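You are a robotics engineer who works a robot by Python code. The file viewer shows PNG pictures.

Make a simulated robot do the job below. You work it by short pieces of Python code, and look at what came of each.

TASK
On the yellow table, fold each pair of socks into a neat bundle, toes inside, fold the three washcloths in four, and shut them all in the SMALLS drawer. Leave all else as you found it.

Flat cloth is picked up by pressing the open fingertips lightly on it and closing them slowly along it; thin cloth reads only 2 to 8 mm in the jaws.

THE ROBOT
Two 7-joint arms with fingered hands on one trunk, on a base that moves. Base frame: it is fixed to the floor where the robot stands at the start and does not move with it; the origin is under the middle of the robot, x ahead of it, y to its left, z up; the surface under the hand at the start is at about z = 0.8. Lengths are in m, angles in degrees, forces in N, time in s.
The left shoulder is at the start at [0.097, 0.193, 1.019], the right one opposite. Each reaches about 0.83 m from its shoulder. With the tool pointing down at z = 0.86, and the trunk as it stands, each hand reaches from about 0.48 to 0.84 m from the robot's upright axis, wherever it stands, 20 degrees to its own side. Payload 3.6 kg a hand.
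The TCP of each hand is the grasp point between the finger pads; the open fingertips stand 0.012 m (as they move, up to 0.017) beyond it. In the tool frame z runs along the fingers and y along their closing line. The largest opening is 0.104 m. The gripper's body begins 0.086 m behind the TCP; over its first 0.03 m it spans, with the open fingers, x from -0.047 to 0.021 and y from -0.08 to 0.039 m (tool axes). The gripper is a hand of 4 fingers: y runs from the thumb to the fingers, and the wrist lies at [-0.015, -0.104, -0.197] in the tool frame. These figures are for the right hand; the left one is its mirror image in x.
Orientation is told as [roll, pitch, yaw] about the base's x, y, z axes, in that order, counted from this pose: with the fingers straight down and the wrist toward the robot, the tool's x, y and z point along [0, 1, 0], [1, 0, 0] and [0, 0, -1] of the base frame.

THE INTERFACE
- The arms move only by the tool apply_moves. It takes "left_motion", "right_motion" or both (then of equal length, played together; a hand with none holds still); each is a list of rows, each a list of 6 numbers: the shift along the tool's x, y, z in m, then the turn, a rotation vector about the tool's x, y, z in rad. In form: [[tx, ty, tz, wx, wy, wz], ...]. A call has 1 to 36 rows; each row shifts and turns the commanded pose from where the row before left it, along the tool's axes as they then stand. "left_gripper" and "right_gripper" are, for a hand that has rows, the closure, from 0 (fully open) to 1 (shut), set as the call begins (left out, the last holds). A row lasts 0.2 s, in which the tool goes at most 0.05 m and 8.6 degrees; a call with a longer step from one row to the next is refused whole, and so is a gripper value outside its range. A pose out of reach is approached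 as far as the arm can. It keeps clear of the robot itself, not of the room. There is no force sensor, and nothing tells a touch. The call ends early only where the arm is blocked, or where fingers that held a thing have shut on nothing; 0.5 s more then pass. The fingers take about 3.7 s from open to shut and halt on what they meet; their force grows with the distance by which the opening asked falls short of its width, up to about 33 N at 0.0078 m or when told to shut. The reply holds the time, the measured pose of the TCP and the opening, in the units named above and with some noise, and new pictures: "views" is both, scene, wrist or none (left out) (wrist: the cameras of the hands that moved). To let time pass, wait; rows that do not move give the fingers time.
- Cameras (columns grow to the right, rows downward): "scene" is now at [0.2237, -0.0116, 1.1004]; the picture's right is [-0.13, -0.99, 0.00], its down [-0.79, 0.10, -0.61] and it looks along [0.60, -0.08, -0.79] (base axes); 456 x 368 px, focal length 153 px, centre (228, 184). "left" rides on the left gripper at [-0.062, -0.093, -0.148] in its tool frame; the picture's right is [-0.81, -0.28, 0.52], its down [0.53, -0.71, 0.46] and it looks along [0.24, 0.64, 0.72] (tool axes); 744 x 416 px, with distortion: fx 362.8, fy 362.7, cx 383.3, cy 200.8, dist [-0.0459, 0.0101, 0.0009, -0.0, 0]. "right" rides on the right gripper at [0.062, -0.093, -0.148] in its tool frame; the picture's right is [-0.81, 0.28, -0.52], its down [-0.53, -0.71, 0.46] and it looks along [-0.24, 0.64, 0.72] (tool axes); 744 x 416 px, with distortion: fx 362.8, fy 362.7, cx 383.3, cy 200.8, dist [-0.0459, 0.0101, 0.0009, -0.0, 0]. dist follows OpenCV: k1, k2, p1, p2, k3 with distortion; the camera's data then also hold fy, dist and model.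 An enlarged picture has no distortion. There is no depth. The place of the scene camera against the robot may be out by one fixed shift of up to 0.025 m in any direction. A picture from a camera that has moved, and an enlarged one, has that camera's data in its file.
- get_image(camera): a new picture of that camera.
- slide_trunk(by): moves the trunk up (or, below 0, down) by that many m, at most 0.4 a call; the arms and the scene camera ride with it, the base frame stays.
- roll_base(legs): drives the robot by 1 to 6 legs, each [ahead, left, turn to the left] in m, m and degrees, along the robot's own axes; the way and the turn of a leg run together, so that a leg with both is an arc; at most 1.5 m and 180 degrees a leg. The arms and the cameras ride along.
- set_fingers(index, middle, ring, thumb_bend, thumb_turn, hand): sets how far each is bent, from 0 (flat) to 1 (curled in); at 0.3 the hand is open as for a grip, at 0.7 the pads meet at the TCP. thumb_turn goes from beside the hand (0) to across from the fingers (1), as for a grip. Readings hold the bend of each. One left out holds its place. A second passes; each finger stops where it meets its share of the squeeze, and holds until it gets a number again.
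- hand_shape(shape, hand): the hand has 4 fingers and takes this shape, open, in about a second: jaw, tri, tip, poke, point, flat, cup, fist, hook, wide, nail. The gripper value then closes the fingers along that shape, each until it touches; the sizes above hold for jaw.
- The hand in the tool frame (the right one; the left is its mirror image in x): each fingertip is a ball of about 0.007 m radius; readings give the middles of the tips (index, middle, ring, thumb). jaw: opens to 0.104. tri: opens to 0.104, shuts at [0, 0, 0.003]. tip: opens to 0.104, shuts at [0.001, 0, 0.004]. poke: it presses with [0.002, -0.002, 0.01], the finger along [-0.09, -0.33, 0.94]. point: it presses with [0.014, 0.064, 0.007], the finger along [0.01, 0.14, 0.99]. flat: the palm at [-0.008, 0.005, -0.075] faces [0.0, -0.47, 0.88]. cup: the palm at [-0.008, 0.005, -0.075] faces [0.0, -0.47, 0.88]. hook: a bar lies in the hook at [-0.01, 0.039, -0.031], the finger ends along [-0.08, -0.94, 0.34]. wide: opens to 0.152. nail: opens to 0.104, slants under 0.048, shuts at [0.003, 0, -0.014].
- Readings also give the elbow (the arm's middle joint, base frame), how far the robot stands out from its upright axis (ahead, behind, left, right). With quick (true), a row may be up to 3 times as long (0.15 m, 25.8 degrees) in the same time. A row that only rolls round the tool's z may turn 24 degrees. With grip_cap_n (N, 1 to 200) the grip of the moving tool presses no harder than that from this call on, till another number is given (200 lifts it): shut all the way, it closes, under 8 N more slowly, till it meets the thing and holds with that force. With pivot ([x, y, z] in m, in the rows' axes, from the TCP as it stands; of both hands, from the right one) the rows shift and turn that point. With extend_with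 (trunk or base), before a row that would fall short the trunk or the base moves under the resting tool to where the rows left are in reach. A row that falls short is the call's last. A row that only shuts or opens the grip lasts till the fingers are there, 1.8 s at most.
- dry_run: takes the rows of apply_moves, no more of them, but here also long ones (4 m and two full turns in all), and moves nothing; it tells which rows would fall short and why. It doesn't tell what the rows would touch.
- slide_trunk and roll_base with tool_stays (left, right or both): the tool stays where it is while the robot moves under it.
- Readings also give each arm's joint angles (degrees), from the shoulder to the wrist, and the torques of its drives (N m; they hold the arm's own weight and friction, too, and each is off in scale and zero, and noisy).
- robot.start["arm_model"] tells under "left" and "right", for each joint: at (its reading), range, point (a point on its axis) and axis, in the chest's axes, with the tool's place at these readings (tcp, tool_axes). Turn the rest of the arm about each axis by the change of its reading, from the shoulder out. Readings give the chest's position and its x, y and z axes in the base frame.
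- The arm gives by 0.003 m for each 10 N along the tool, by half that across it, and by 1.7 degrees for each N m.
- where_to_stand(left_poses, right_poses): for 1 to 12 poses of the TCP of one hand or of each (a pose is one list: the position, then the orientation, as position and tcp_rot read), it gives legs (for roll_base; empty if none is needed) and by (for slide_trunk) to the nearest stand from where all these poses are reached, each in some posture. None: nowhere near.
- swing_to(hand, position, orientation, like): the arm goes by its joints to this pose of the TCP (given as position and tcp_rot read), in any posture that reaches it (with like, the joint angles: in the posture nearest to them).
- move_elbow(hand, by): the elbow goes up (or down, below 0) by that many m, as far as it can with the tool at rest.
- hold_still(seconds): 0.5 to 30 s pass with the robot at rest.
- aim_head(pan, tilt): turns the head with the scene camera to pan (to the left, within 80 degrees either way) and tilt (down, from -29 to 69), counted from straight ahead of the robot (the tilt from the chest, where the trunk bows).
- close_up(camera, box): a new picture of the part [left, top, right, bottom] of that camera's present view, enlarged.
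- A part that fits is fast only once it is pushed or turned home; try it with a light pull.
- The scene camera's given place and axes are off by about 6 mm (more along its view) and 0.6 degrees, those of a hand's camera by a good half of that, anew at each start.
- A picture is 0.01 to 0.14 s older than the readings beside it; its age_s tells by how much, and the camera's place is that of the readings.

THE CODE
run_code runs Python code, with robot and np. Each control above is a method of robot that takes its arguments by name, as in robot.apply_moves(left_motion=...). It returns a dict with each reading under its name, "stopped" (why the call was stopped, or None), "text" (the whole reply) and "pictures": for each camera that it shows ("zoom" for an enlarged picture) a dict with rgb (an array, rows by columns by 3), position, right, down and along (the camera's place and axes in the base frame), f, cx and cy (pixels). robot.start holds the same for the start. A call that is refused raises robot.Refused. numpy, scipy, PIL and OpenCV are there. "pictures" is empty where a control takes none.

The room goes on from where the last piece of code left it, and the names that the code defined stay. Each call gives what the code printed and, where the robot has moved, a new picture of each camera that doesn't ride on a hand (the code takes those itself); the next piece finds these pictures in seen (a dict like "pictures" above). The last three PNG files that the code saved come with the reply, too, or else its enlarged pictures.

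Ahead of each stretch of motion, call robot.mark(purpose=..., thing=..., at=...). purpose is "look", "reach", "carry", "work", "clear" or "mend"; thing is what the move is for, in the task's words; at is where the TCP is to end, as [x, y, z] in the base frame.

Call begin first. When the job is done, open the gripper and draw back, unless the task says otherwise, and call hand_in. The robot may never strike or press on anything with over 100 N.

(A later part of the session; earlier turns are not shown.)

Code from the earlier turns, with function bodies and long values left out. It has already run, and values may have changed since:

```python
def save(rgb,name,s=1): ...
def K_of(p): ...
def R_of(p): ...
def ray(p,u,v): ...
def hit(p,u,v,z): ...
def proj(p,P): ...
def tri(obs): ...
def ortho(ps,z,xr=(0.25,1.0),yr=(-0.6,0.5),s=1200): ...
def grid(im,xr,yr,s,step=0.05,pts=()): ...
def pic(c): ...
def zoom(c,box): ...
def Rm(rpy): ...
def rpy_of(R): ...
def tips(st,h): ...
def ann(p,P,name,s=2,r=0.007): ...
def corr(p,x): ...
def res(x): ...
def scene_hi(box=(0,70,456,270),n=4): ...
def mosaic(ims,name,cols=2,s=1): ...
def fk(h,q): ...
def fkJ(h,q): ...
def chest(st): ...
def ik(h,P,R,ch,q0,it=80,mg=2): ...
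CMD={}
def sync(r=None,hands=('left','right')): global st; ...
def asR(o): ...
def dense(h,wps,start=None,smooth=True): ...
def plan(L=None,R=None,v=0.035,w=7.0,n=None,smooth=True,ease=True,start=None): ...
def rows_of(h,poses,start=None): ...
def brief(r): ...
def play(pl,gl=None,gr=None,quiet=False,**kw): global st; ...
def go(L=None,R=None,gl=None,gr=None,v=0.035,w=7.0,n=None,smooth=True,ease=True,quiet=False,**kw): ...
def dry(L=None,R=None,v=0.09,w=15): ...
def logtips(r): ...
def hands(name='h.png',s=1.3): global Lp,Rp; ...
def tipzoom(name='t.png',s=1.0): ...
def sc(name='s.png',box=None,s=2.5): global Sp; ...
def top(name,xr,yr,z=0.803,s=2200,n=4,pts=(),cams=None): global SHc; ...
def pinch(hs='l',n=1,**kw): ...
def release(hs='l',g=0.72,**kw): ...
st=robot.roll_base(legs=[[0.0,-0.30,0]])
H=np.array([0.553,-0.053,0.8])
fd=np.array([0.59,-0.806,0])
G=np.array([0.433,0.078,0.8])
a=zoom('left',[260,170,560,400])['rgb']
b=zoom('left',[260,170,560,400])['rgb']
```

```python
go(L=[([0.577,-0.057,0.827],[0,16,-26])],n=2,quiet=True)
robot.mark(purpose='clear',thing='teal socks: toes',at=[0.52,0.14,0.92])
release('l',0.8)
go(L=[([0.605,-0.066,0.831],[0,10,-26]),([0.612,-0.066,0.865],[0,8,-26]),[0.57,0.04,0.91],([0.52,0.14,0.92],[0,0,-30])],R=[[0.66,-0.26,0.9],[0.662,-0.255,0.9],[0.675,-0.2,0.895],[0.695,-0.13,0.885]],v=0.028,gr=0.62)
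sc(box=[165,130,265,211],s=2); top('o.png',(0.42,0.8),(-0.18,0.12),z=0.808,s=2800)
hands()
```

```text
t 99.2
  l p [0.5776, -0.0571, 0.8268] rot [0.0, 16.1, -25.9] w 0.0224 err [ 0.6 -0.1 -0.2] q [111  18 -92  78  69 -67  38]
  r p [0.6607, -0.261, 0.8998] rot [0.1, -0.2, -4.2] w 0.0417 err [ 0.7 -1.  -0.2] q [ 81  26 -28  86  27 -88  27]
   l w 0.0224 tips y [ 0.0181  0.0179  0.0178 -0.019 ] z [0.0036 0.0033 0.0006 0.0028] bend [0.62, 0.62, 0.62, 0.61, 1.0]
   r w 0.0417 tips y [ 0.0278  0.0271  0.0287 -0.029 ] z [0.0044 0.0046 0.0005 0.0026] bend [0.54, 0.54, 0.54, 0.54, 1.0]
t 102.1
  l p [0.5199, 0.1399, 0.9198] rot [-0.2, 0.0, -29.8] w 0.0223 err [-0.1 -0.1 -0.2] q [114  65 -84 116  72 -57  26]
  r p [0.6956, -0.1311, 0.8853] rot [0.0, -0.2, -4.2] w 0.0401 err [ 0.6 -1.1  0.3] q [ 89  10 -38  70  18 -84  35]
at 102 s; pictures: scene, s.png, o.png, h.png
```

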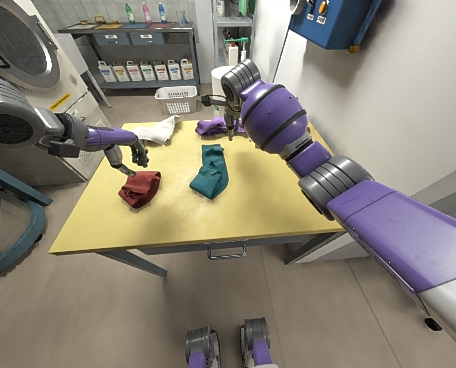

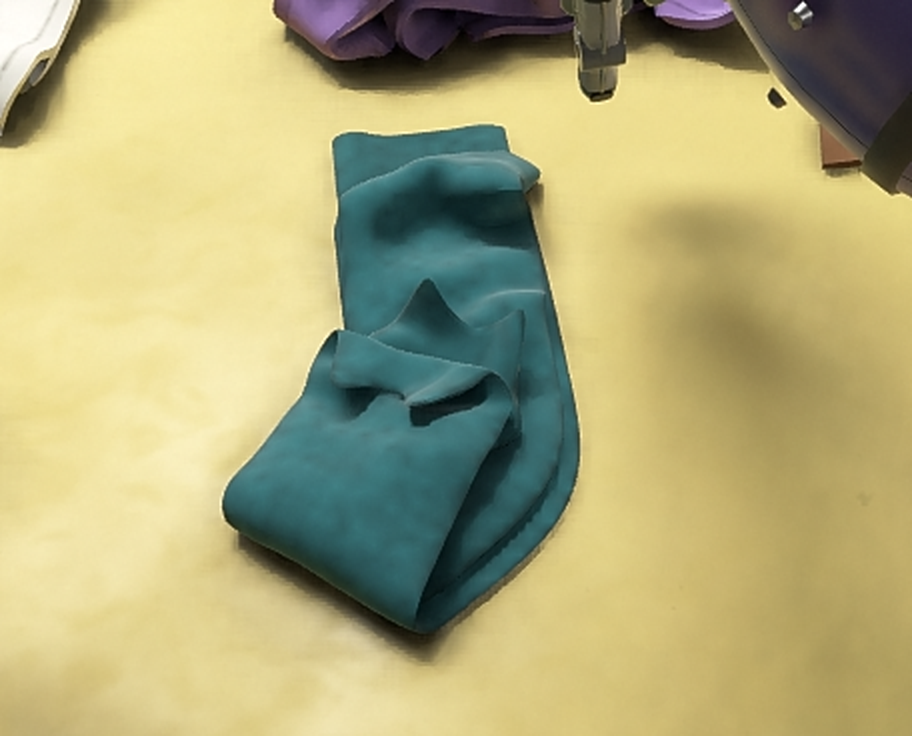

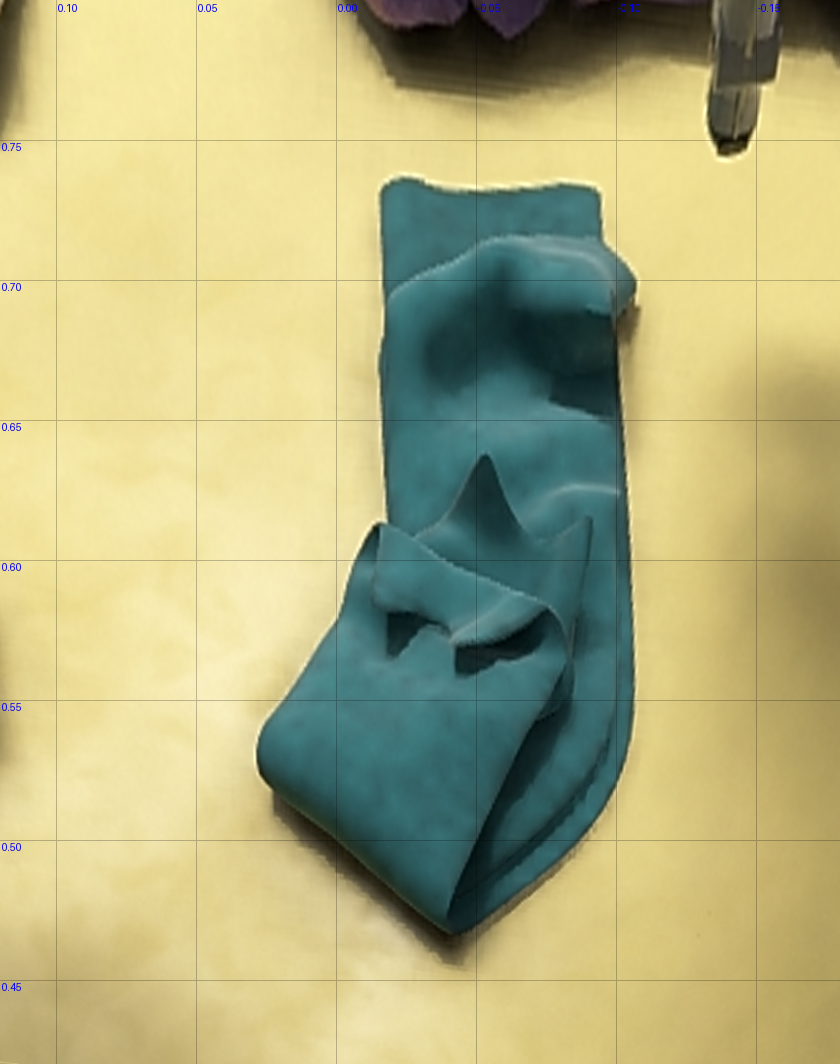

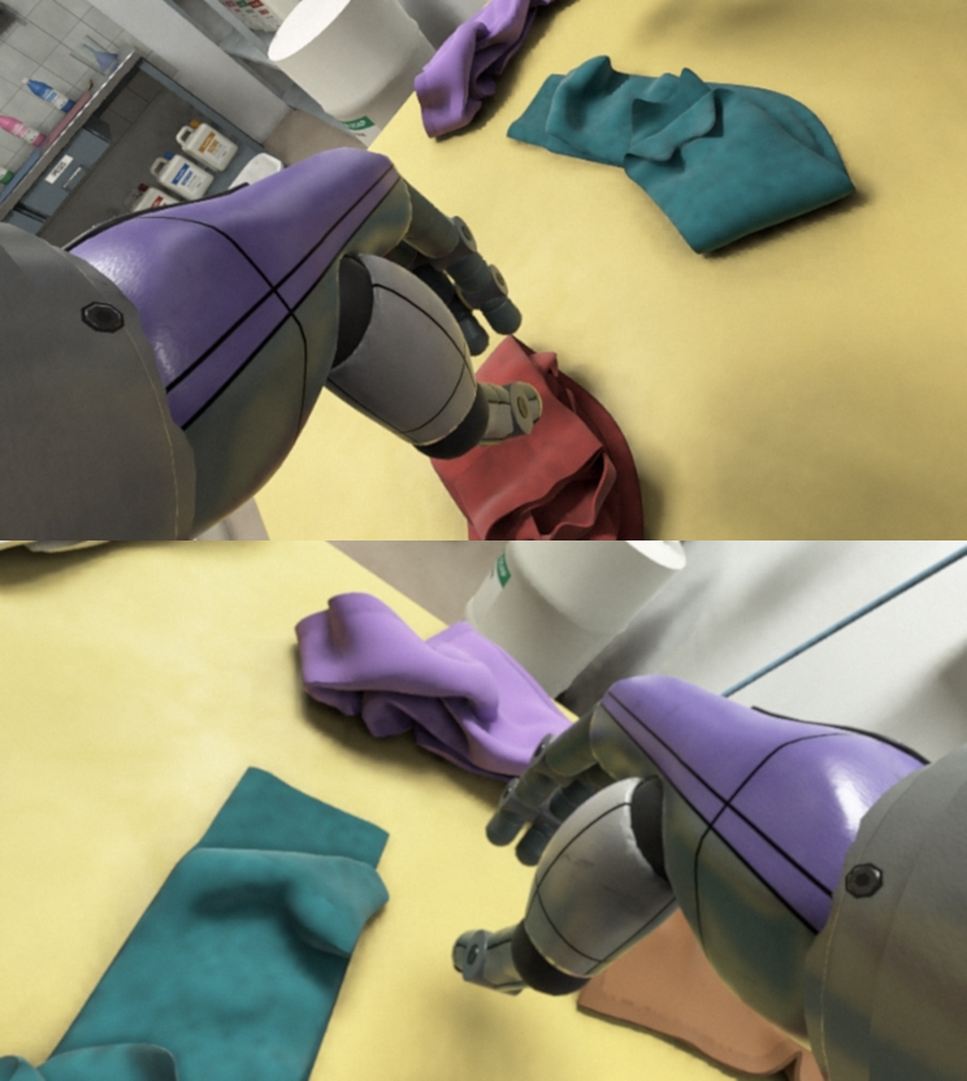

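```python
robot.mark(purpose='reach',thing='teal socks: cuffs',at=[0.705,-0.052,0.812])
go(R=[([0.705,-0.06,0.852],[0,3,0]),[0.705,-0.052,0.827],[0.705,-0.052,0.8115]],v=0.022); logtips(st)
a=zoom('right',[206,170,506,400])['rgb']
robot.mark(purpose='work',thing='teal socks: fold the cuffs over the toes',at=[0.53,-0.04,0.84])
pinch('r')
go(R=[[0.693,-0.052,0.845],([0.65,-0.052,0.88],[0,-8,0])],v=0.02)
mosaic([a,zoom('right',[206,170,506,400])['rgb'],zoom('left',[380,0,680,200])['rgb']],'b.png')
sc(box=[165,120,265,201],s=2)
```

```text
t 103.9
  l p [0.5197, 0.1396, 0.9201] rot [-0.1, 0.1, -29.8] w 0.0223 err [-0.3 -0.4  0.1] q [114  65 -84 116  72 -57  26]
  r p [0.706, -0.0528, 0.8146] rot [0.2, 2.7, -0.1] w 0.0401 err [ 1.  -0.8  3.1] q [ 92  -2 -46  47  20 -69  36]
   l w 0.0223 tips y [ 0.0181  0.0166  0.0178 -0.0179] z [0.0036 0.0037 0.0006 0.0033] bend [0.62, 0.62, 0.62, 0.61, 1.0]
   r w 0.0401 tips y [ 0.0273  0.0252  0.0291 -0.0276] z [0.0039 0.0042 0.0001 0.0032] bend [0.55, 0.55, 0.55, 0.54, 1.0]
t 106.6
  l p [0.5199, 0.1399, 0.9199] rot [-0.2, 0.1, -29.8] w 0.0223 err [-0.1 -0.1 -0.1] q [114  65 -84 116  72 -57  26]
  r p [0.706, -0.0518, 0.8148] rot [0.3, 2.8, -0.1] w 0.0000 err [1.  0.2 3.3] q [ 92  -2 -46  47  20 -69  36]
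   l w 0.0223 tips y [ 0.0181  0.0166  0.0178 -0.0179] z [0.0036 0.0037 0.0006 0.0033] bend [0.62, 0.62, 0.62, 0.61, 1.0]
   r w 0.0 tips y [ 0.0044  0.004  -0.0001 -0.0136] z [0.0044 0.005  0.0002 0.0029] bend [0.7, 0.7, 0.72, 0.67, 1.0]
t 108.4
  l p [0.5204, 0.1397, 0.9196] rot [-0.2, 0.1, -29.8] w 0.0223 err [ 0.4 -0.3 -0.4] q [114  65 -84 116  72 -57  26]
  r p [0.6503, -0.0527, 0.8804] rot [0.2, -8.1, -0.2] w 0.0000 err [ 0.3 -0.7  0.4] q [ 83   8 -47  86  11 -84  46]
at 108 s; pictures: scene, b.png, s.png
```

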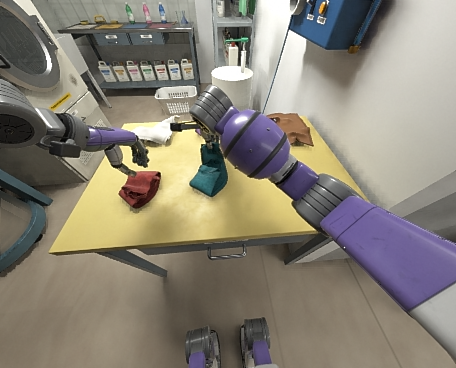

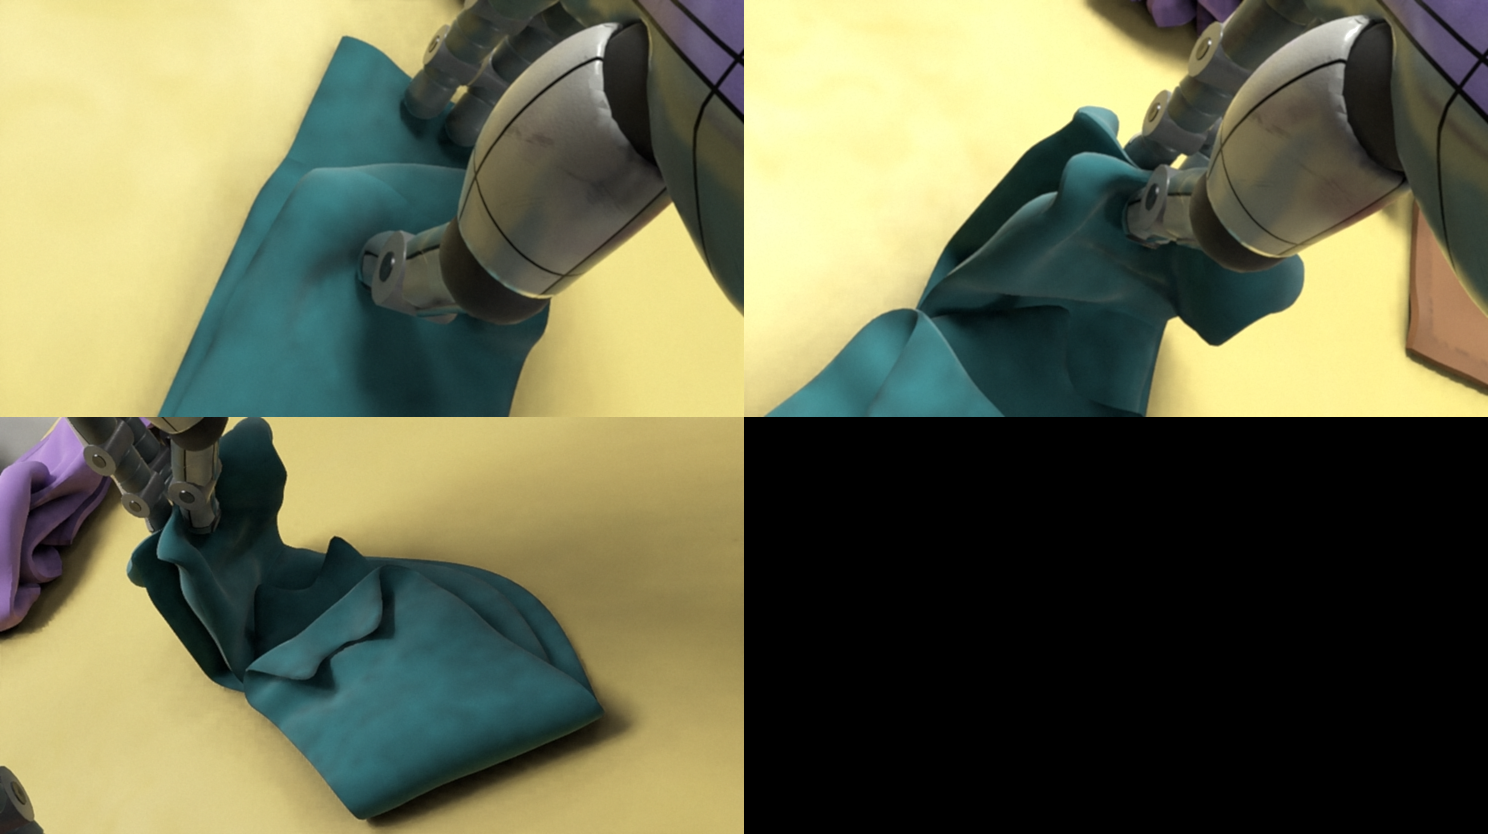

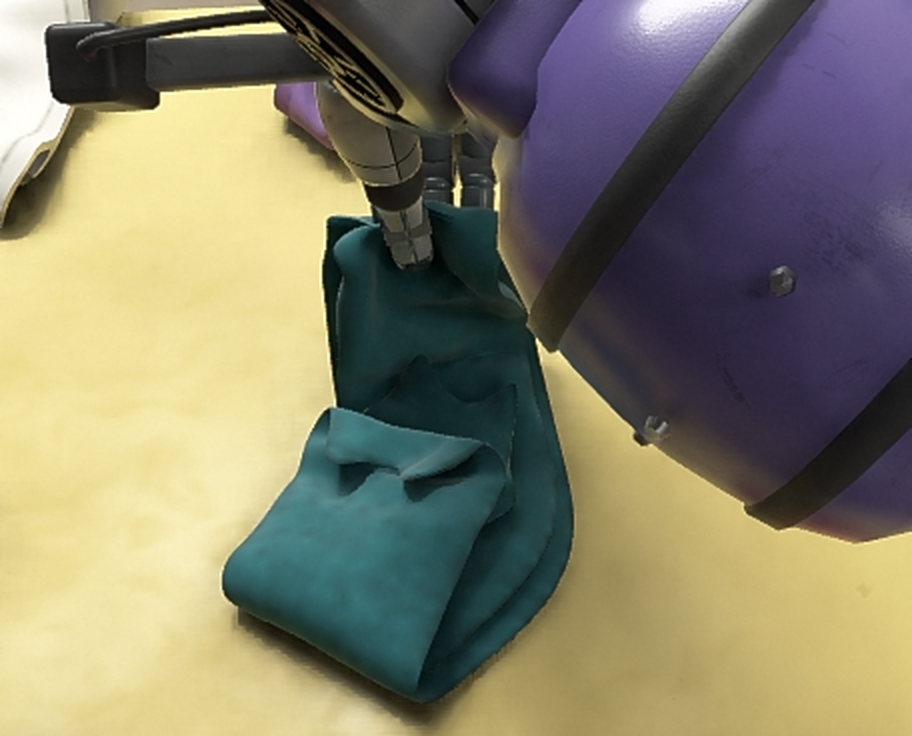

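```python
go(R=[([0.605,-0.05,0.885],[0,-18,-3]),([0.558,-0.044,0.866],[0,-28,-7]),([0.528,-0.038,0.84],[0,-26,-8])],v=0.018)
mosaic([zoom('right',[206,170,506,400])['rgb'],zoom('left',[380,0,680,200])['rgb']],'b.png')
```

```text
t 110.6
  l p [0.5203, 0.1396, 0.9195] rot [-0.2, 0.1, -29.8] w 0.0223 err [ 0.3 -0.4 -0.5] q [114  64 -84 116  72 -57  26]
  r p [0.529, -0.0387, 0.8398] rot [0.2, -26.0, -8.0] w 0.0000 err [ 1.  -0.7 -0.2] q [ 65  14 -64 113 -23 -94  68]
at 112 s; pictures: scene, b.png
```

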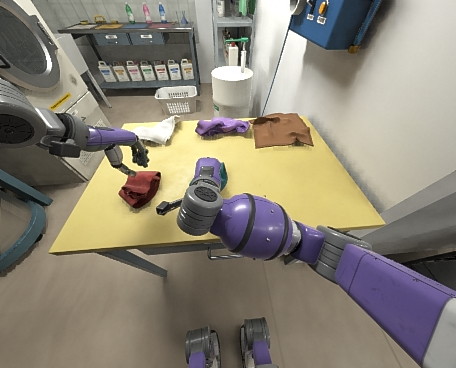

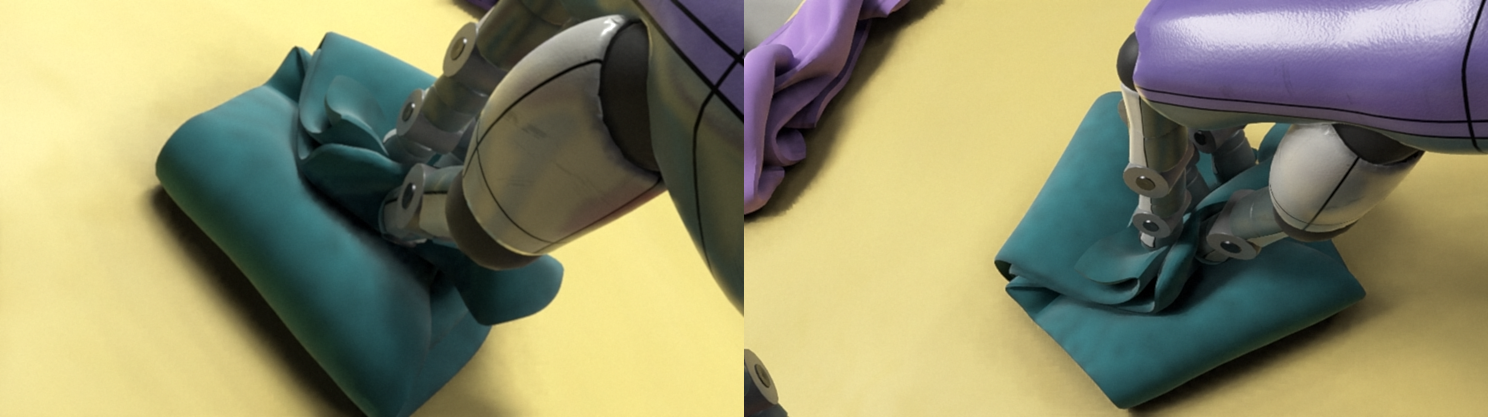

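```python
go(R=[([0.52,-0.032,0.84],[0,-21,-8])],n=2,quiet=True)
robot.mark(purpose='clear',thing='teal sock bundle',at=[0.52,-0.22,0.9])
release('r',0.82)
go(R=[([0.495,-0.026,0.84],[0,-12,-6]),([0.475,-0.024,0.85],[0,-10,-2])],v=0.012,quiet=True)
go(R=[([0.475,-0.05,0.885],[0,-8,5]),([0.51,-0.2,0.90],[0,0,20])],gr=0.5)
sc(box=[170,140,256,209],s=2); top('o.png',(0.42,0.7),(-0.15,0.3),z=0.82,s=2800)
save(zoom('left',[400,0,680,200])['rgb'],'a.png',1.4)
```

```text
t 114.3
  l p [0.5204, 0.1396, 0.9196] rot [-0.2, 0.1, -29.8] w 0.0223 err [ 0.4 -0.4 -0.4] q [114  64 -84 116  72 -57  26]
  r p [0.5207, -0.0324, 0.8401] rot [0.0, -21.1, -8.1] w 0.0194 err [ 0.7 -0.4  0.1] q [ 65  11 -62 113 -19 -98  65]
   l w 0.0223 tips y [ 0.0181  0.0166  0.0178 -0.0179] z [0.0036 0.0037 0.0006 0.0033] bend [0.62, 0.62, 0.62, 0.61, 1.0]
   r w 0.0194 tips y [ 0.0127  0.0146  0.0143 -0.0059] z [ 0.0016  0.0032  0.0003 -0.0006] bend [0.67, 0.65, 0.66, 0.65, 1.0]
t 118.3
  l p [0.5204, 0.1397, 0.9195] rot [-0.2, 0.1, -29.8] w 0.0223 err [ 0.4 -0.3 -0.5] q [114  65 -84 116  72 -57  26]
  r p [0.5102, -0.2009, 0.9001] rot [0.0, -0.1, 20.1] w 0.0513 err [ 0.2 -0.9  0.1] q [ 66  37 -26 122  42 -94  24]
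at 118 s; pictures: scene, s.png, o.png, a.png
```

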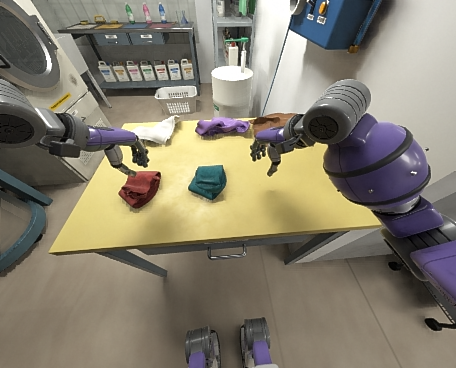

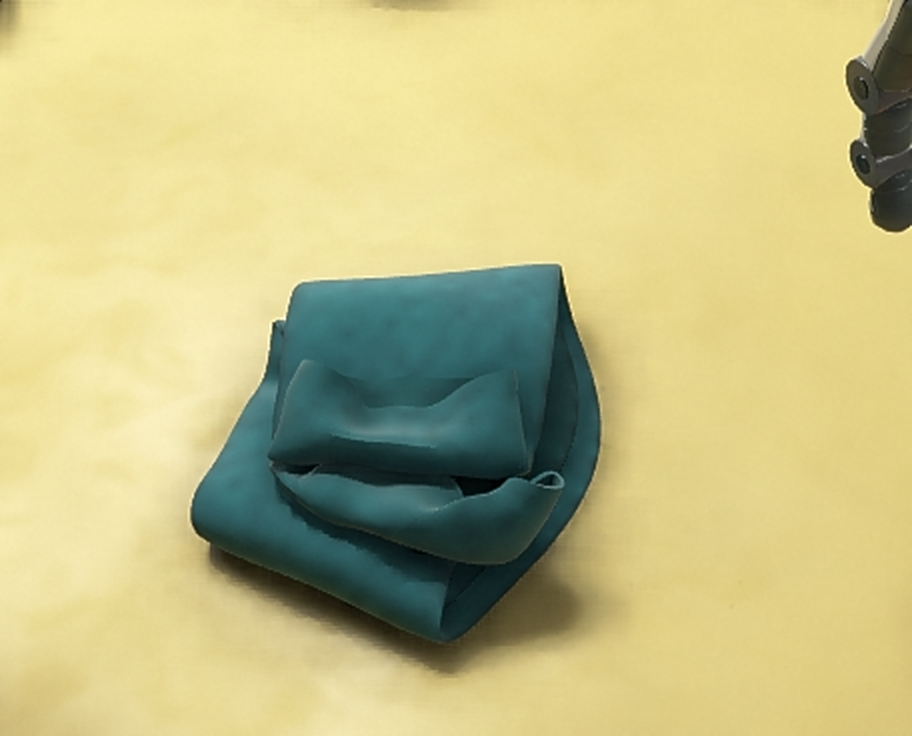

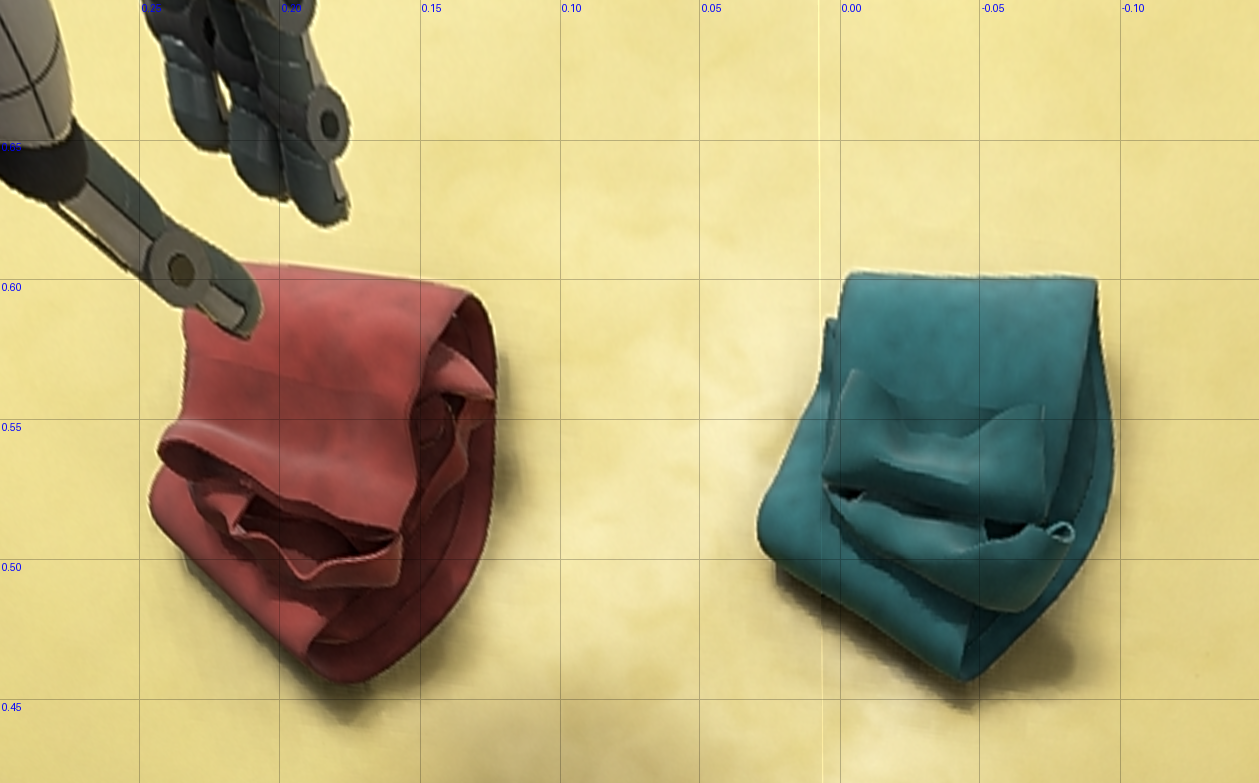

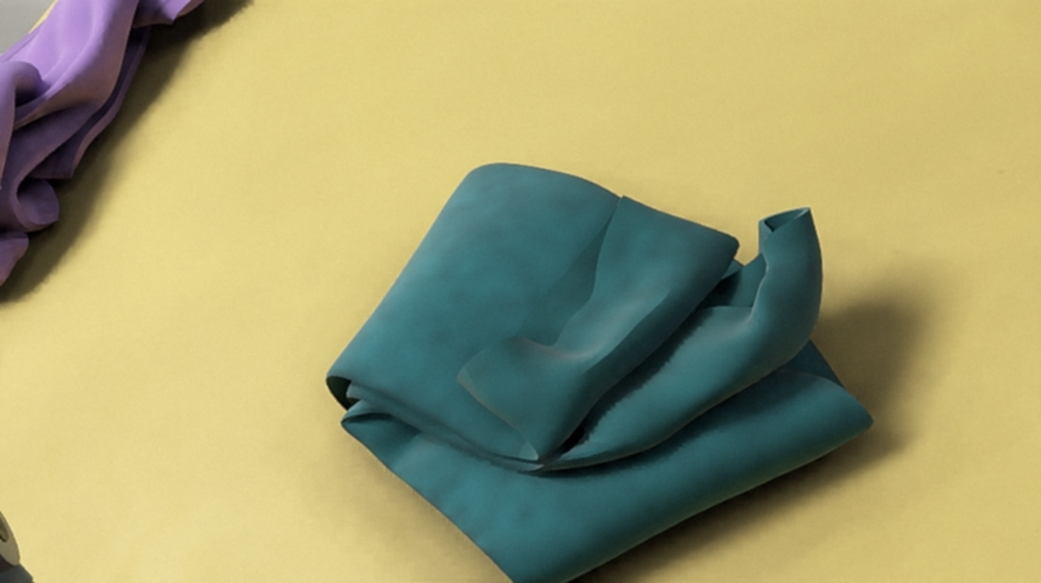

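```python
sc(box=[235,95,335,176],s=2.5)
top('o.png',(0.6,1.0),(-0.6,0.05),z=0.803,s=2000,n=5)
save(grid(ortho(Rp,0.803,(0.6,1.0),(-0.6,0.05),2000),(0.6,1.0),(-0.6,0.05),2000),'a.png')
```

```text
at 118 s; pictures: s.png, o.png, a.png
```

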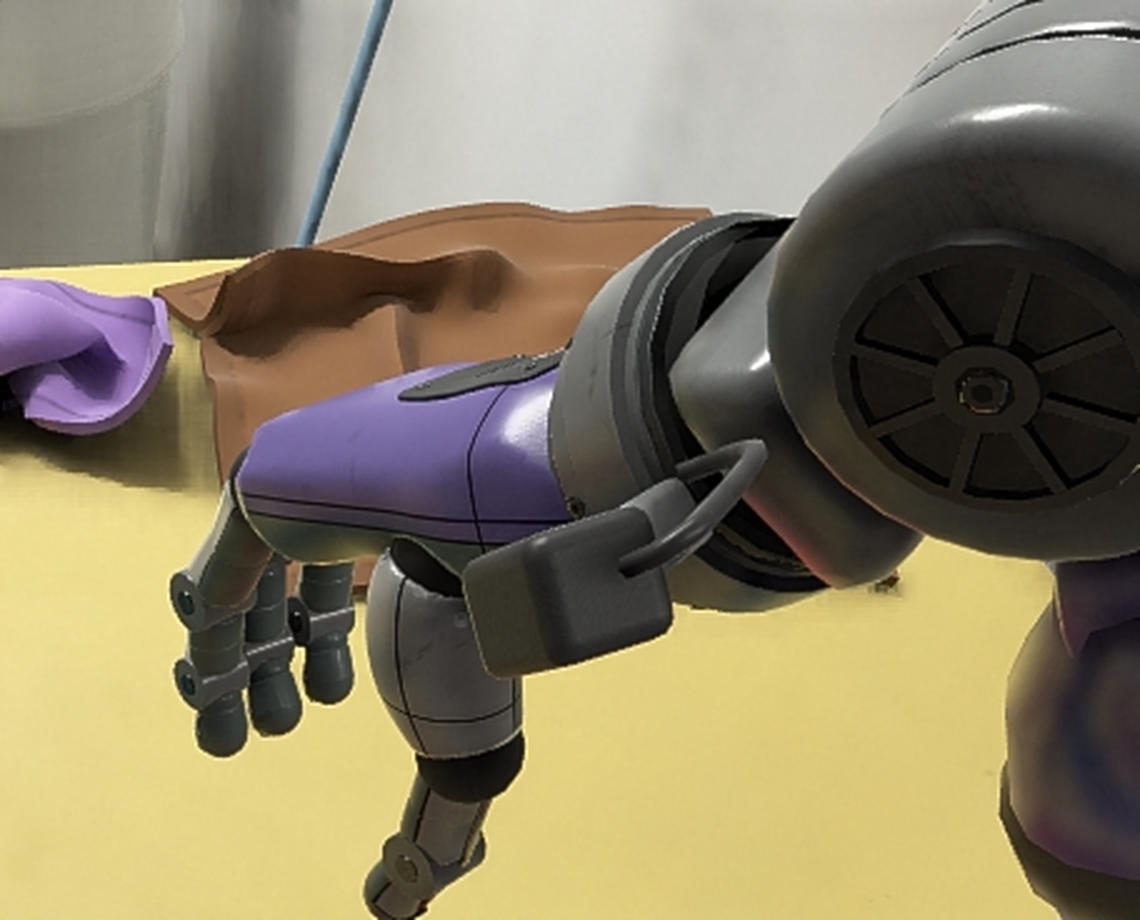

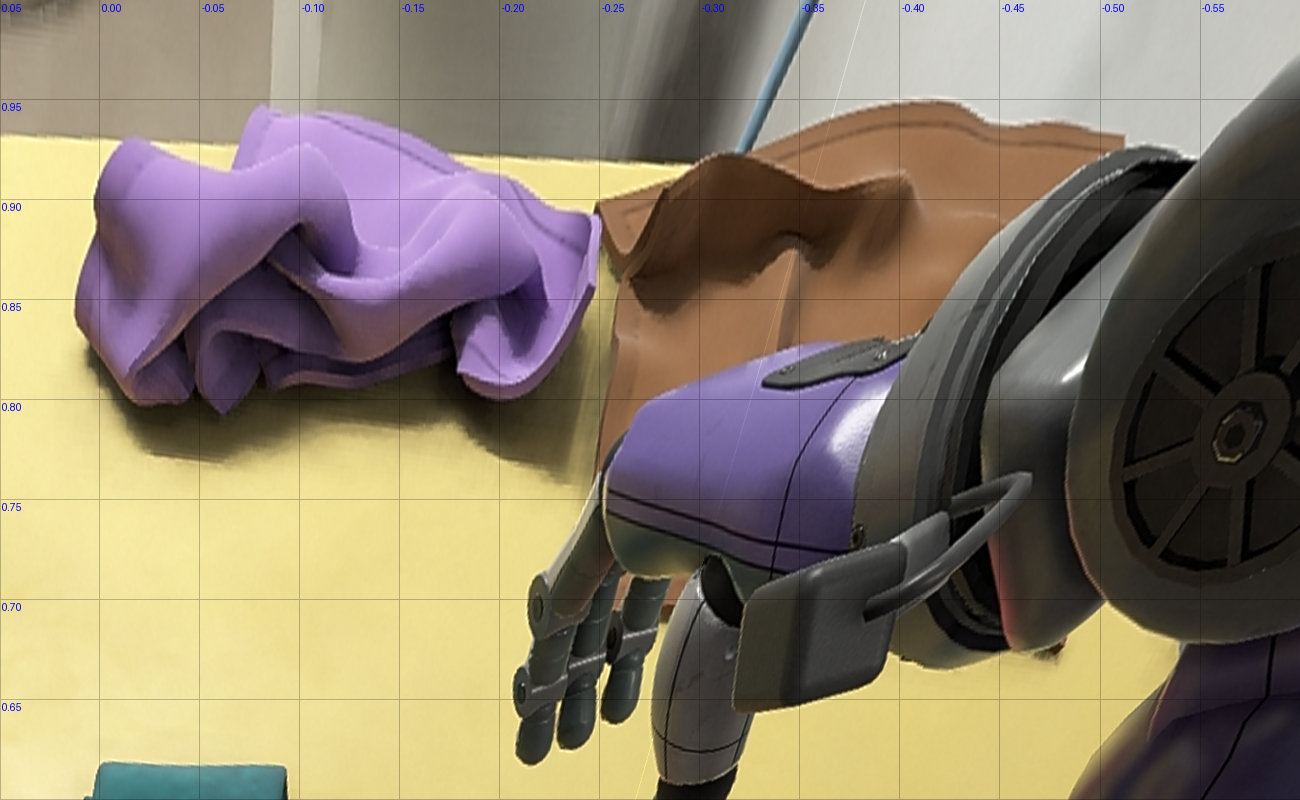

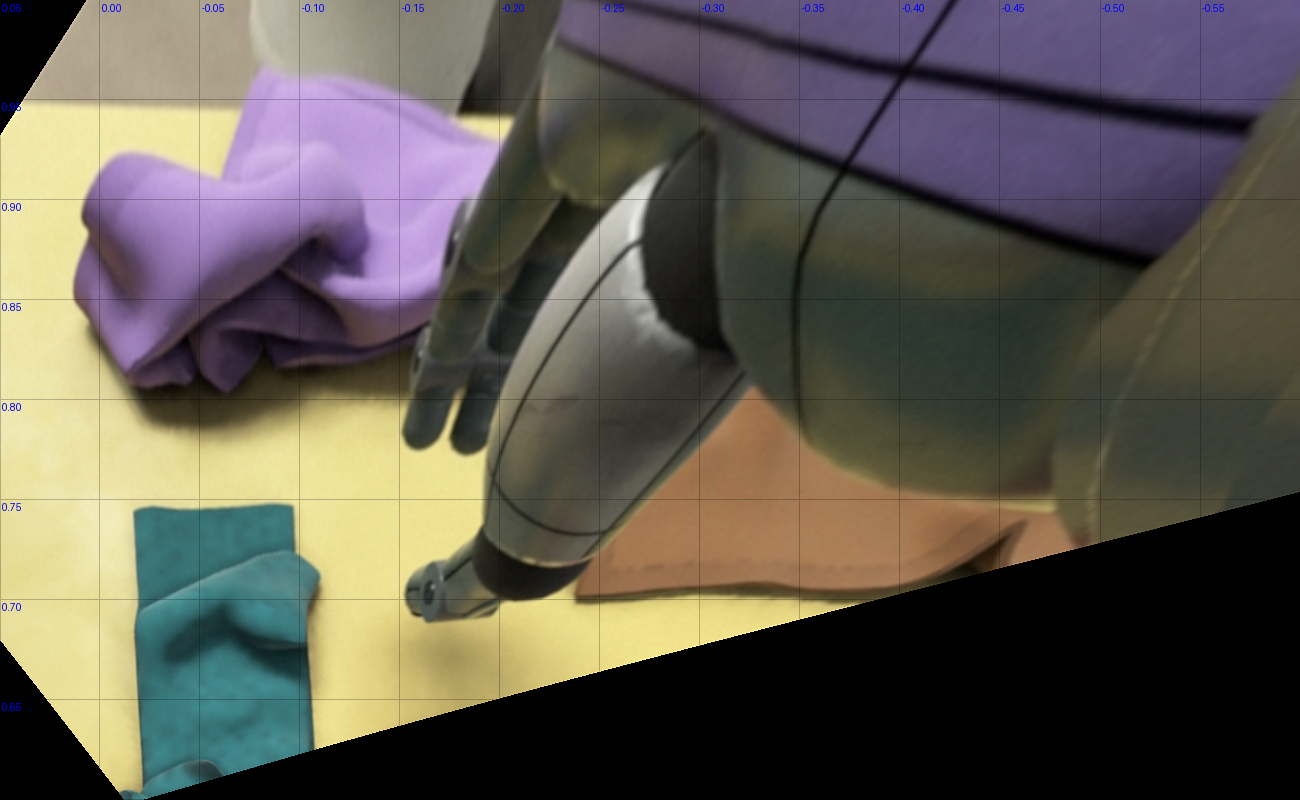

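```python
robot.mark(purpose='reach',thing='brown washcloth: near corners',at=[0.69,-0.47,0.85])
st=robot.roll_base(legs=[[0.08,-0.06,0]]); sync(st); brief(st); print(st['robot x, y, heading'])
dry(L=[[0.66,-0.1,0.91],([0.68,-0.24,0.88],[0,0,-10]),[0.71,-0.26,0.81]],R=[[0.64,-0.40,0.89],([0.66,-0.455,0.88],[0,0,0]),[0.69,-0.47,0.81]])
go(L=[[0.64,-0.1,0.91],([0.66,-0.23,0.885],[0,0,-10])],R=[[0.62,-0.39,0.895],([0.645,-0.455,0.885],[0,0,0])],gl=0.75,gr=0.75)
print(st['right_elbow'],st['stands out'])
hands()
top('o.png',(0.6,1.0),(-0.6,-0.1),z=0.803,s=2000,cams=[Lp,Rp])
```

```text
t 120.0
  l p [0.5997, 0.0799, 0.9197] rot [-0.2, 0.1, -29.8] w 0.0223 err [0. 0. 0.] q [114  65 -84 116  72 -57  26]
  r p [0.5899, -0.2602, 0.9002] rot [-0.1, -0.1, 19.9] w 0.0513 err [0. 0. 0.] q [ 66  37 -26 122  42 -94  25]
[0.0789, -0.1114, 0.2]
5 rows: every row is in reach
left fingertips at the last pose, as now bent (base frame): [[0.726, -0.27, 0.806], [0.728, -0.253, 0.806], [0.732, -0.236, 0.809], [0.692, -0.258, 0.807]]
right fingertips at the last pose, as now bent (base frame): [[0.724, -0.464, 0.806], [0.724, -0.481, 0.806], [0.725, -0.498, 0.81], [0.657, -0.47, 0.807]]
t 123.4 STOPPED: stopped in row 11 (right hand): the arm was blocked; the commanded pose is now the measured one
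  l p [0.6571, -0.2001, 0.8921] rot [0.3, 0.6, -11.7] w 0.0268 err [-2.9 29.9  7.1] q [113  10 -87  88  48 -77  69]
  r p [0.6404, -0.4358, 0.8861] rot [0.7, 0.0, 2.7] w 0.0259 err [-4.6 19.2  1.1] q [ 58  44  -7 105  44 -86  14]
t: 123.4
left_position: [0.6571, -0.2001, 0.8921]
left_tcp_rot: [0.3, 0.6, -11.7]
left_grip_width: 0.0268
left_shape: jaw
left_bend: [0.6, 0.6, 0.6, 0.59, 1.0]
left_fingertips: [[-0.0061, 0.0197, 0.0038], [0.0115, 0.02, 0.0039], [0.0279, 0.02, 0.0014], [-0.0002, -0.0213, 0.0035]]
left_joint angles: [112.6, 10.1, -87.1, 87.5, 48.2, -76.6, 68.8]
left_joint torques: [16.4, -1.74, 7.41, 1.81, -0.67, 0.35, 0.09]
left_elbow: [0.466, 0.109, 1.089]
right_position: [0.6404, -0.4358, 0.8861]
right_tcp_rot: [0.7, 0.0, 2.7]
right_grip_width: 0.0259
right_shape: jaw
right_bend: [0.6, 0.6, 0.6, 0.6, 1.0]
ri
Traceback (most recent call last):
  File "code42", line 5, in <module>
    go(L=[[0.64,-0.1,0.91],([0.66,-0.23,0.885],[0,0,-10])],R=[[0.62,-0.39,0.895],([0.645,-0.455,0.885],[0,0,0])],gl=0.75,gr=0.75)
    ~~^^^^^^^^^^^^^^^^^^^^^^^^^^^^^^^^^^^^^^^^^^^^^^^^^^^^^^^^^^^^^^^^^^^^^^^^^^^^^^^^^^^^^^^^^^^^^^^^^^^^^^^^^^^^^^^^^^^^^^^^^^^
  File "code9", line 72, in go
    return play(plan(L,R,v,w,n,smooth,ease),gl,gr,quiet,**kw)
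  File "code9", line 68, in play
    brief(st); print(st['text'][:600]); sync(st,list(pl)); raise RuntimeError('stopped')
                                                           ^^^^^^^^^^^^^^^^^^^^^^^^^^^^^
RuntimeError: stopped
at 123 s; pictures: scene
```

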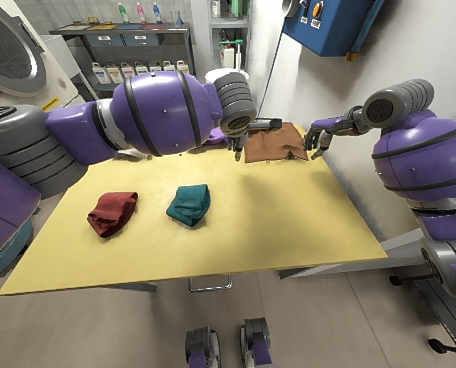

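```python
print(st['text'])
def armpts(h,s=None):
    s=s or st; c,C=chest(s); return fkJ(h,s[h+'_joint angles'])[3]@C.T+c
print(armpts('right').round(3))
sc('s.png',s=3); hands()
```

```text
t: 123.4
left_position: [0.6571, -0.2001, 0.8921]
left_tcp_rot: [0.3, 0.6, -11.7]
left_grip_width: 0.0268
left_shape: jaw
left_bend: [0.6, 0.6, 0.6, 0.59, 1.0]
left_fingertips: [[-0.0061, 0.0197, 0.0038], [0.0115, 0.02, 0.0039], [0.0279, 0.02, 0.0014], [-0.0002, -0.0213, 0.0035]]
left_joint angles: [112.6, 10.1, -87.1, 87.5, 48.2, -76.6, 68.8]
left_joint torques: [16.4, -1.74, 7.41, 1.81, -0.67, 0.35, 0.09]
left_elbow: [0.466, 0.109, 1.089]
right_position: [0.6404, -0.4358, 0.8861]
right_tcp_rot: [0.7, 0.0, 2.7]
right_grip_width: 0.0259
right_shape: jaw
right_bend: [0.6, 0.6, 0.6, 0.6, 1.0]
right_fingertips: [[0.0065, 0.0201, 0.0041], [-0.0111, 0.0201, 0.0042], [-0.028, 0.0206, -0.0003], [0.0003, -0.0207, 0.0035]]
right_joint angles: [58.3, 44.2, -7.4, 105.2, 43.5, -86.3, 14.2]
right_joint torques: [12.33, 7.38, 4.95, 3.71, -0.18, 0.59, 0.0]
right_elbow: [0.29, -0.519, 0.945]
left joints allow a turn about the tool's z of: [100.0, -80.0]
right joints allow a turn about the tool's z of: [60.0, -120.0]
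trunk travel left (down, up): [-0.365, 0.171]
robot x, y, heading: [0.0793, -0.1115, 0.2]
stands out: [0.64, 0.27, 0.28, 0.48]
chest position: [0.1406, -0.1119, 1.1421]
chest axes: [[0.8595, 0.0043, -0.5111], [-0.0049, 1.0, 0.0001], [0.5111, 0.0024, 0.8595]]
head pan, tilt: [-7.2, 52.5]
stopped in row 11 (right hand): the arm was blocked; the commanded pose is now the measured one
[[ 0.158 -0.236  1.132]
 [ 0.159 -0.304  1.132]
 [ 0.19  -0.37   1.072]
 [ 0.29  -0.519  0.945]
 [ 0.38  -0.512  0.979]
 [ 0.537 -0.458  1.083]
 [ 0.57  -0.456  1.039]]
at 123 s; pictures: s.png, h.png
```

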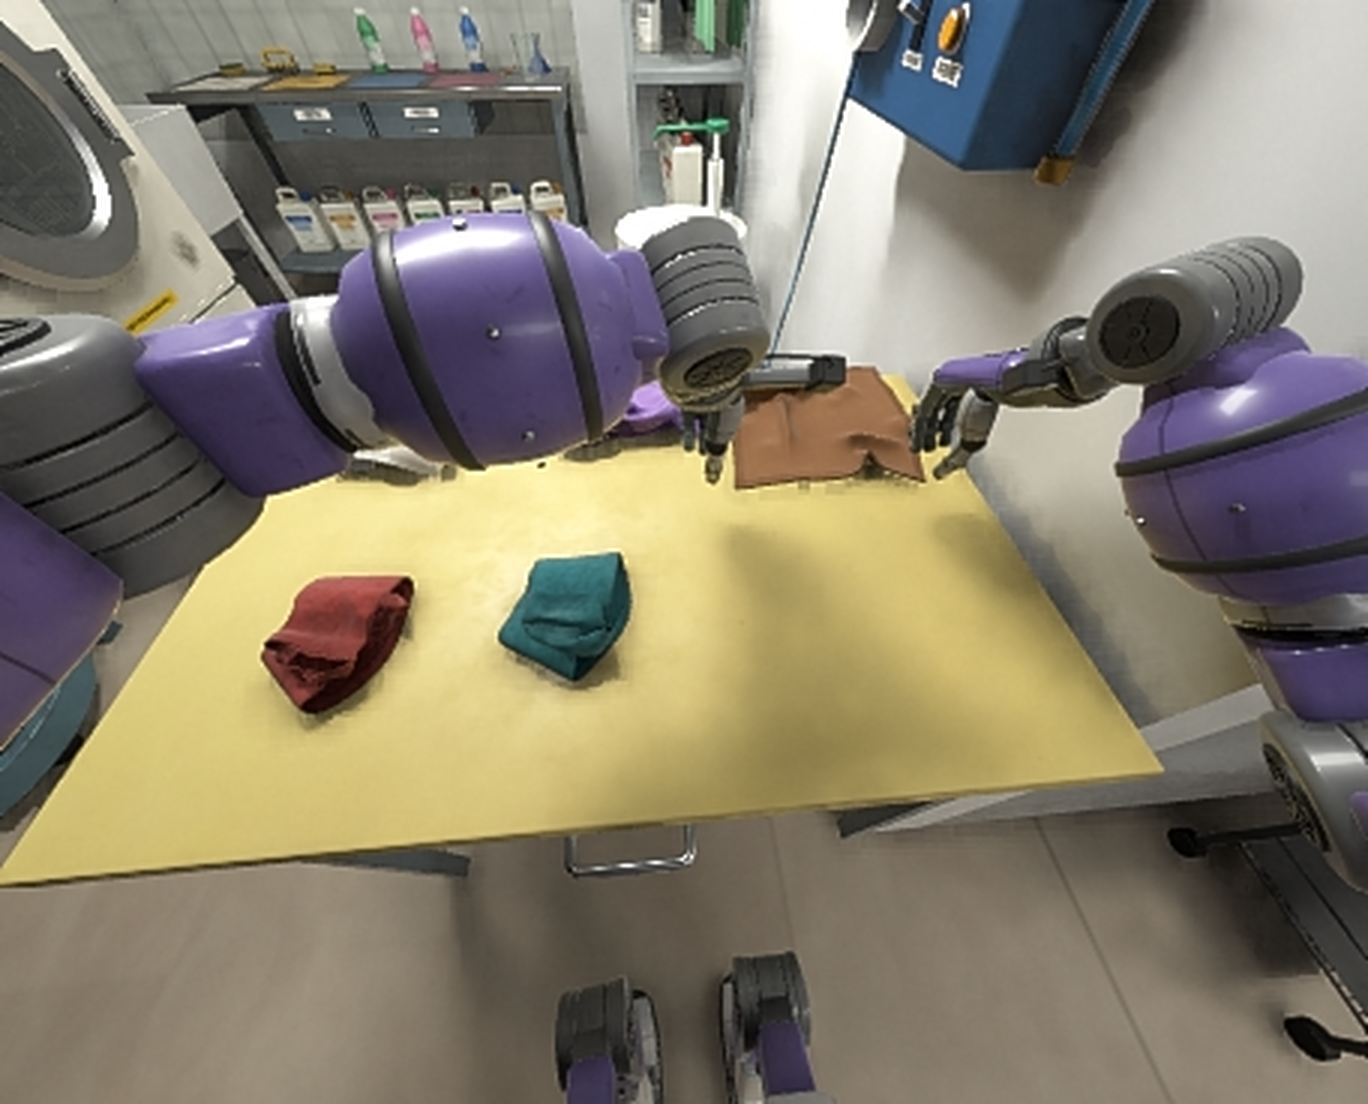

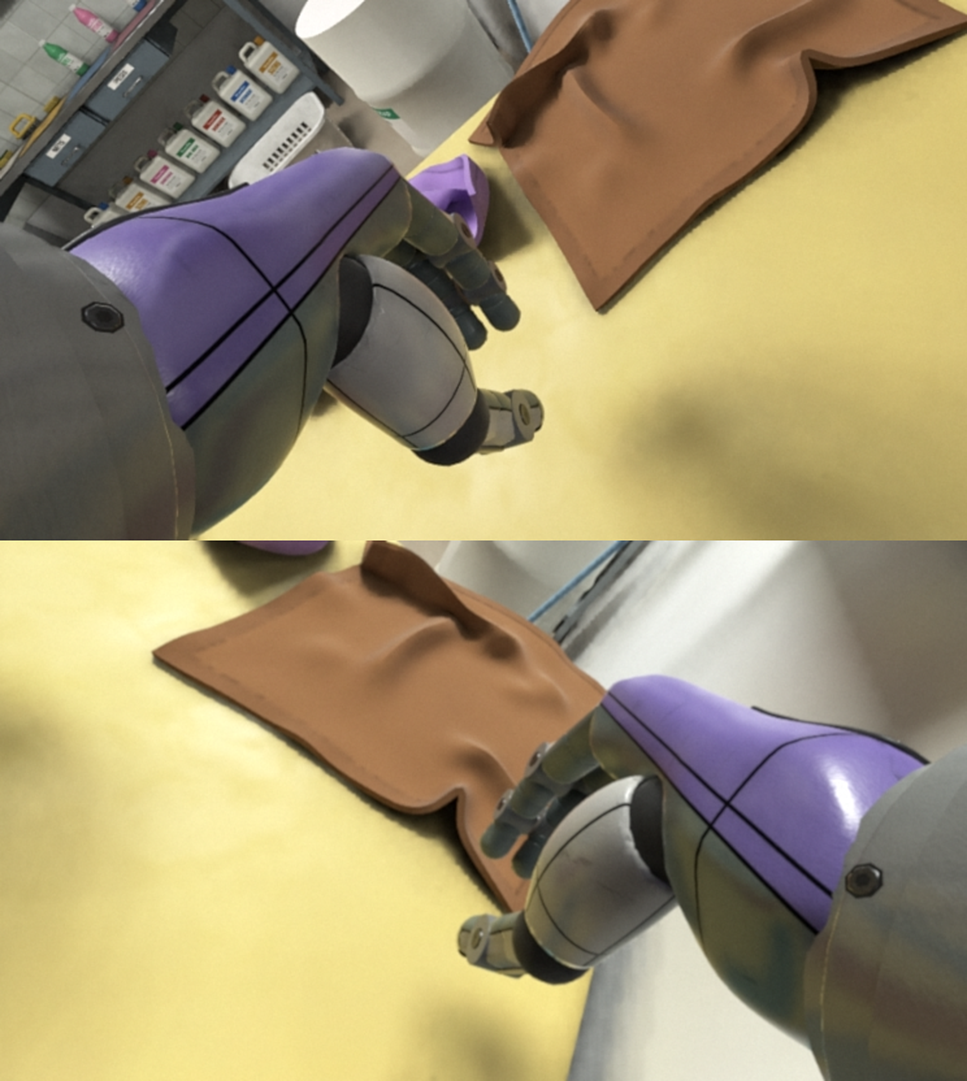

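```python
def check(L=None,R=None,verbose=True):
    pl=plan(L,R,0.03,6,ease=False); ch=chest(st)
    for h,ps in pl.items():
        q=np.array(st[h+'_joint angles']); wall=9; box=9; tab=9; emax=0
        for P,Rr in ps:
            q,e,pts=ik(h,P,Rr,ch,q,it=30); emax=max(emax,e)
            S=np.vstack([np.linspace(pts[2],pts[3],6),np.linspace(pts[3],pts[5],8),np.linspace(pts[5],P,5)])
            wall=min(wall,np.hypot(np.maximum(0,0.31-S[:,0]),np.maximum(0,S[:,1]+0.585)).min()-0.07)
            box=min(box,np.sqrt(np.maximum(0,0.75-S[:,0])**2+np.maximum(0,S[:,1]+0.40)**2+np.maximum(0,1.08-S[:,2])**2).min()-0.07)
            tab=min(tab,np.hypot(np.maximum(0,0.34-S[:14,0]),np.maximum(0,S[:14,2]-0.8)).min()-0.07)
        print(h,'clear: wall %.3f box %.3f table %.3f ikerr %.4f'%(wall,box,tab,emax),'q',q.round().astype(int),'elbow',pts[3].round(2))
robot.mark(purpose='mend',thing='right arm clear of the wall',at=[0.64,-0.365,0.886])
st=robot.roll_base(legs=[[0.0,0.07,0]]); sync(st); brief(st); print(st['robot x, y, heading'])
robot.mark(purpose='reach',thing='teal sock bundle',at=[0.54,-0.04,0.826])
Lw=[[0.56,-0.05,0.89],([0.54,-0.042,0.865],[0,0,-25]),[0.54,-0.042,0.826]]
check(L=Lw+[([0.44,-0.365,0.826],[0,0,-45])],R=[[0.64,-0.39,0.886]])
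dry(L=Lw+[([0.44,-0.365,0.826],[0,0,-45])])
go(L=Lw,gl=0.55,v=0.028); logtips(st)
sc(box=[130,150,250,247],s=2); save(zoom('left',[260,130,600,400])['rgb'],'a.png')
```

```text
t 125.0
  l p [0.6562, -0.1304, 0.8923] rot [0.2, 0.6, -11.8] w 0.0268 err [0. 0. 0.] q [113  10 -87  88  48 -77  69]
  r p [0.6393, -0.3659, 0.8867] rot [0.6, 0.0, 2.7] w 0.0259 err [0. 0. 0.] q [ 58  44  -8 105  44 -86  14]
[0.0759, -0.0449, 0.4]
left clear: wall 0.150 box 0.288 table 0.136 ikerr 0.0047 q [ 94 -21 -90  82  33 -75  59] elbow [0.41 0.01 1.01]
right clear: wall 0.062 box 0.118 table 0.084 ikerr 0.0001 q [ 58  46  -5 102  46 -85  11] elbow [ 0.28 -0.46  0.95]
7 rows: every row is in reach
left fingertips at the last pose, as now bent (base frame): [[0.45, -0.384, 0.822], [0.462, -0.372, 0.822], [0.474, -0.36, 0.825], [0.425, -0.351, 0.823]]
t 127.3
  l p [0.5402, -0.0418, 0.8267] rot [0.1, 0.0, -24.7] w 0.0464 err [0.2 0.2 0.7] q [104  34 -94 122  36 -72  71]
  r p [0.639, -0.3659, 0.8863] rot [0.6, 0.1, 2.7] w 0.0259 err [-0.3  0.  -0.4] q [ 58  44  -8 105  44 -86  14]
   l w 0.0464 tips y [ 0.0304  0.0307  0.0308 -0.0305] z [0.004  0.004  0.0009 0.003 ] bend [0.53, 0.53, 0.52, 0.51, 1.0]
   r w 0.0259 tips y [ 0.0201  0.0201  0.0206 -0.0207] z [ 0.0041  0.0042 -0.0003  0.0035] bend [0.6, 0.6, 0.6, 0.6, 1.0]
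at 128 s; pictures: scene, s.png, a.png
```

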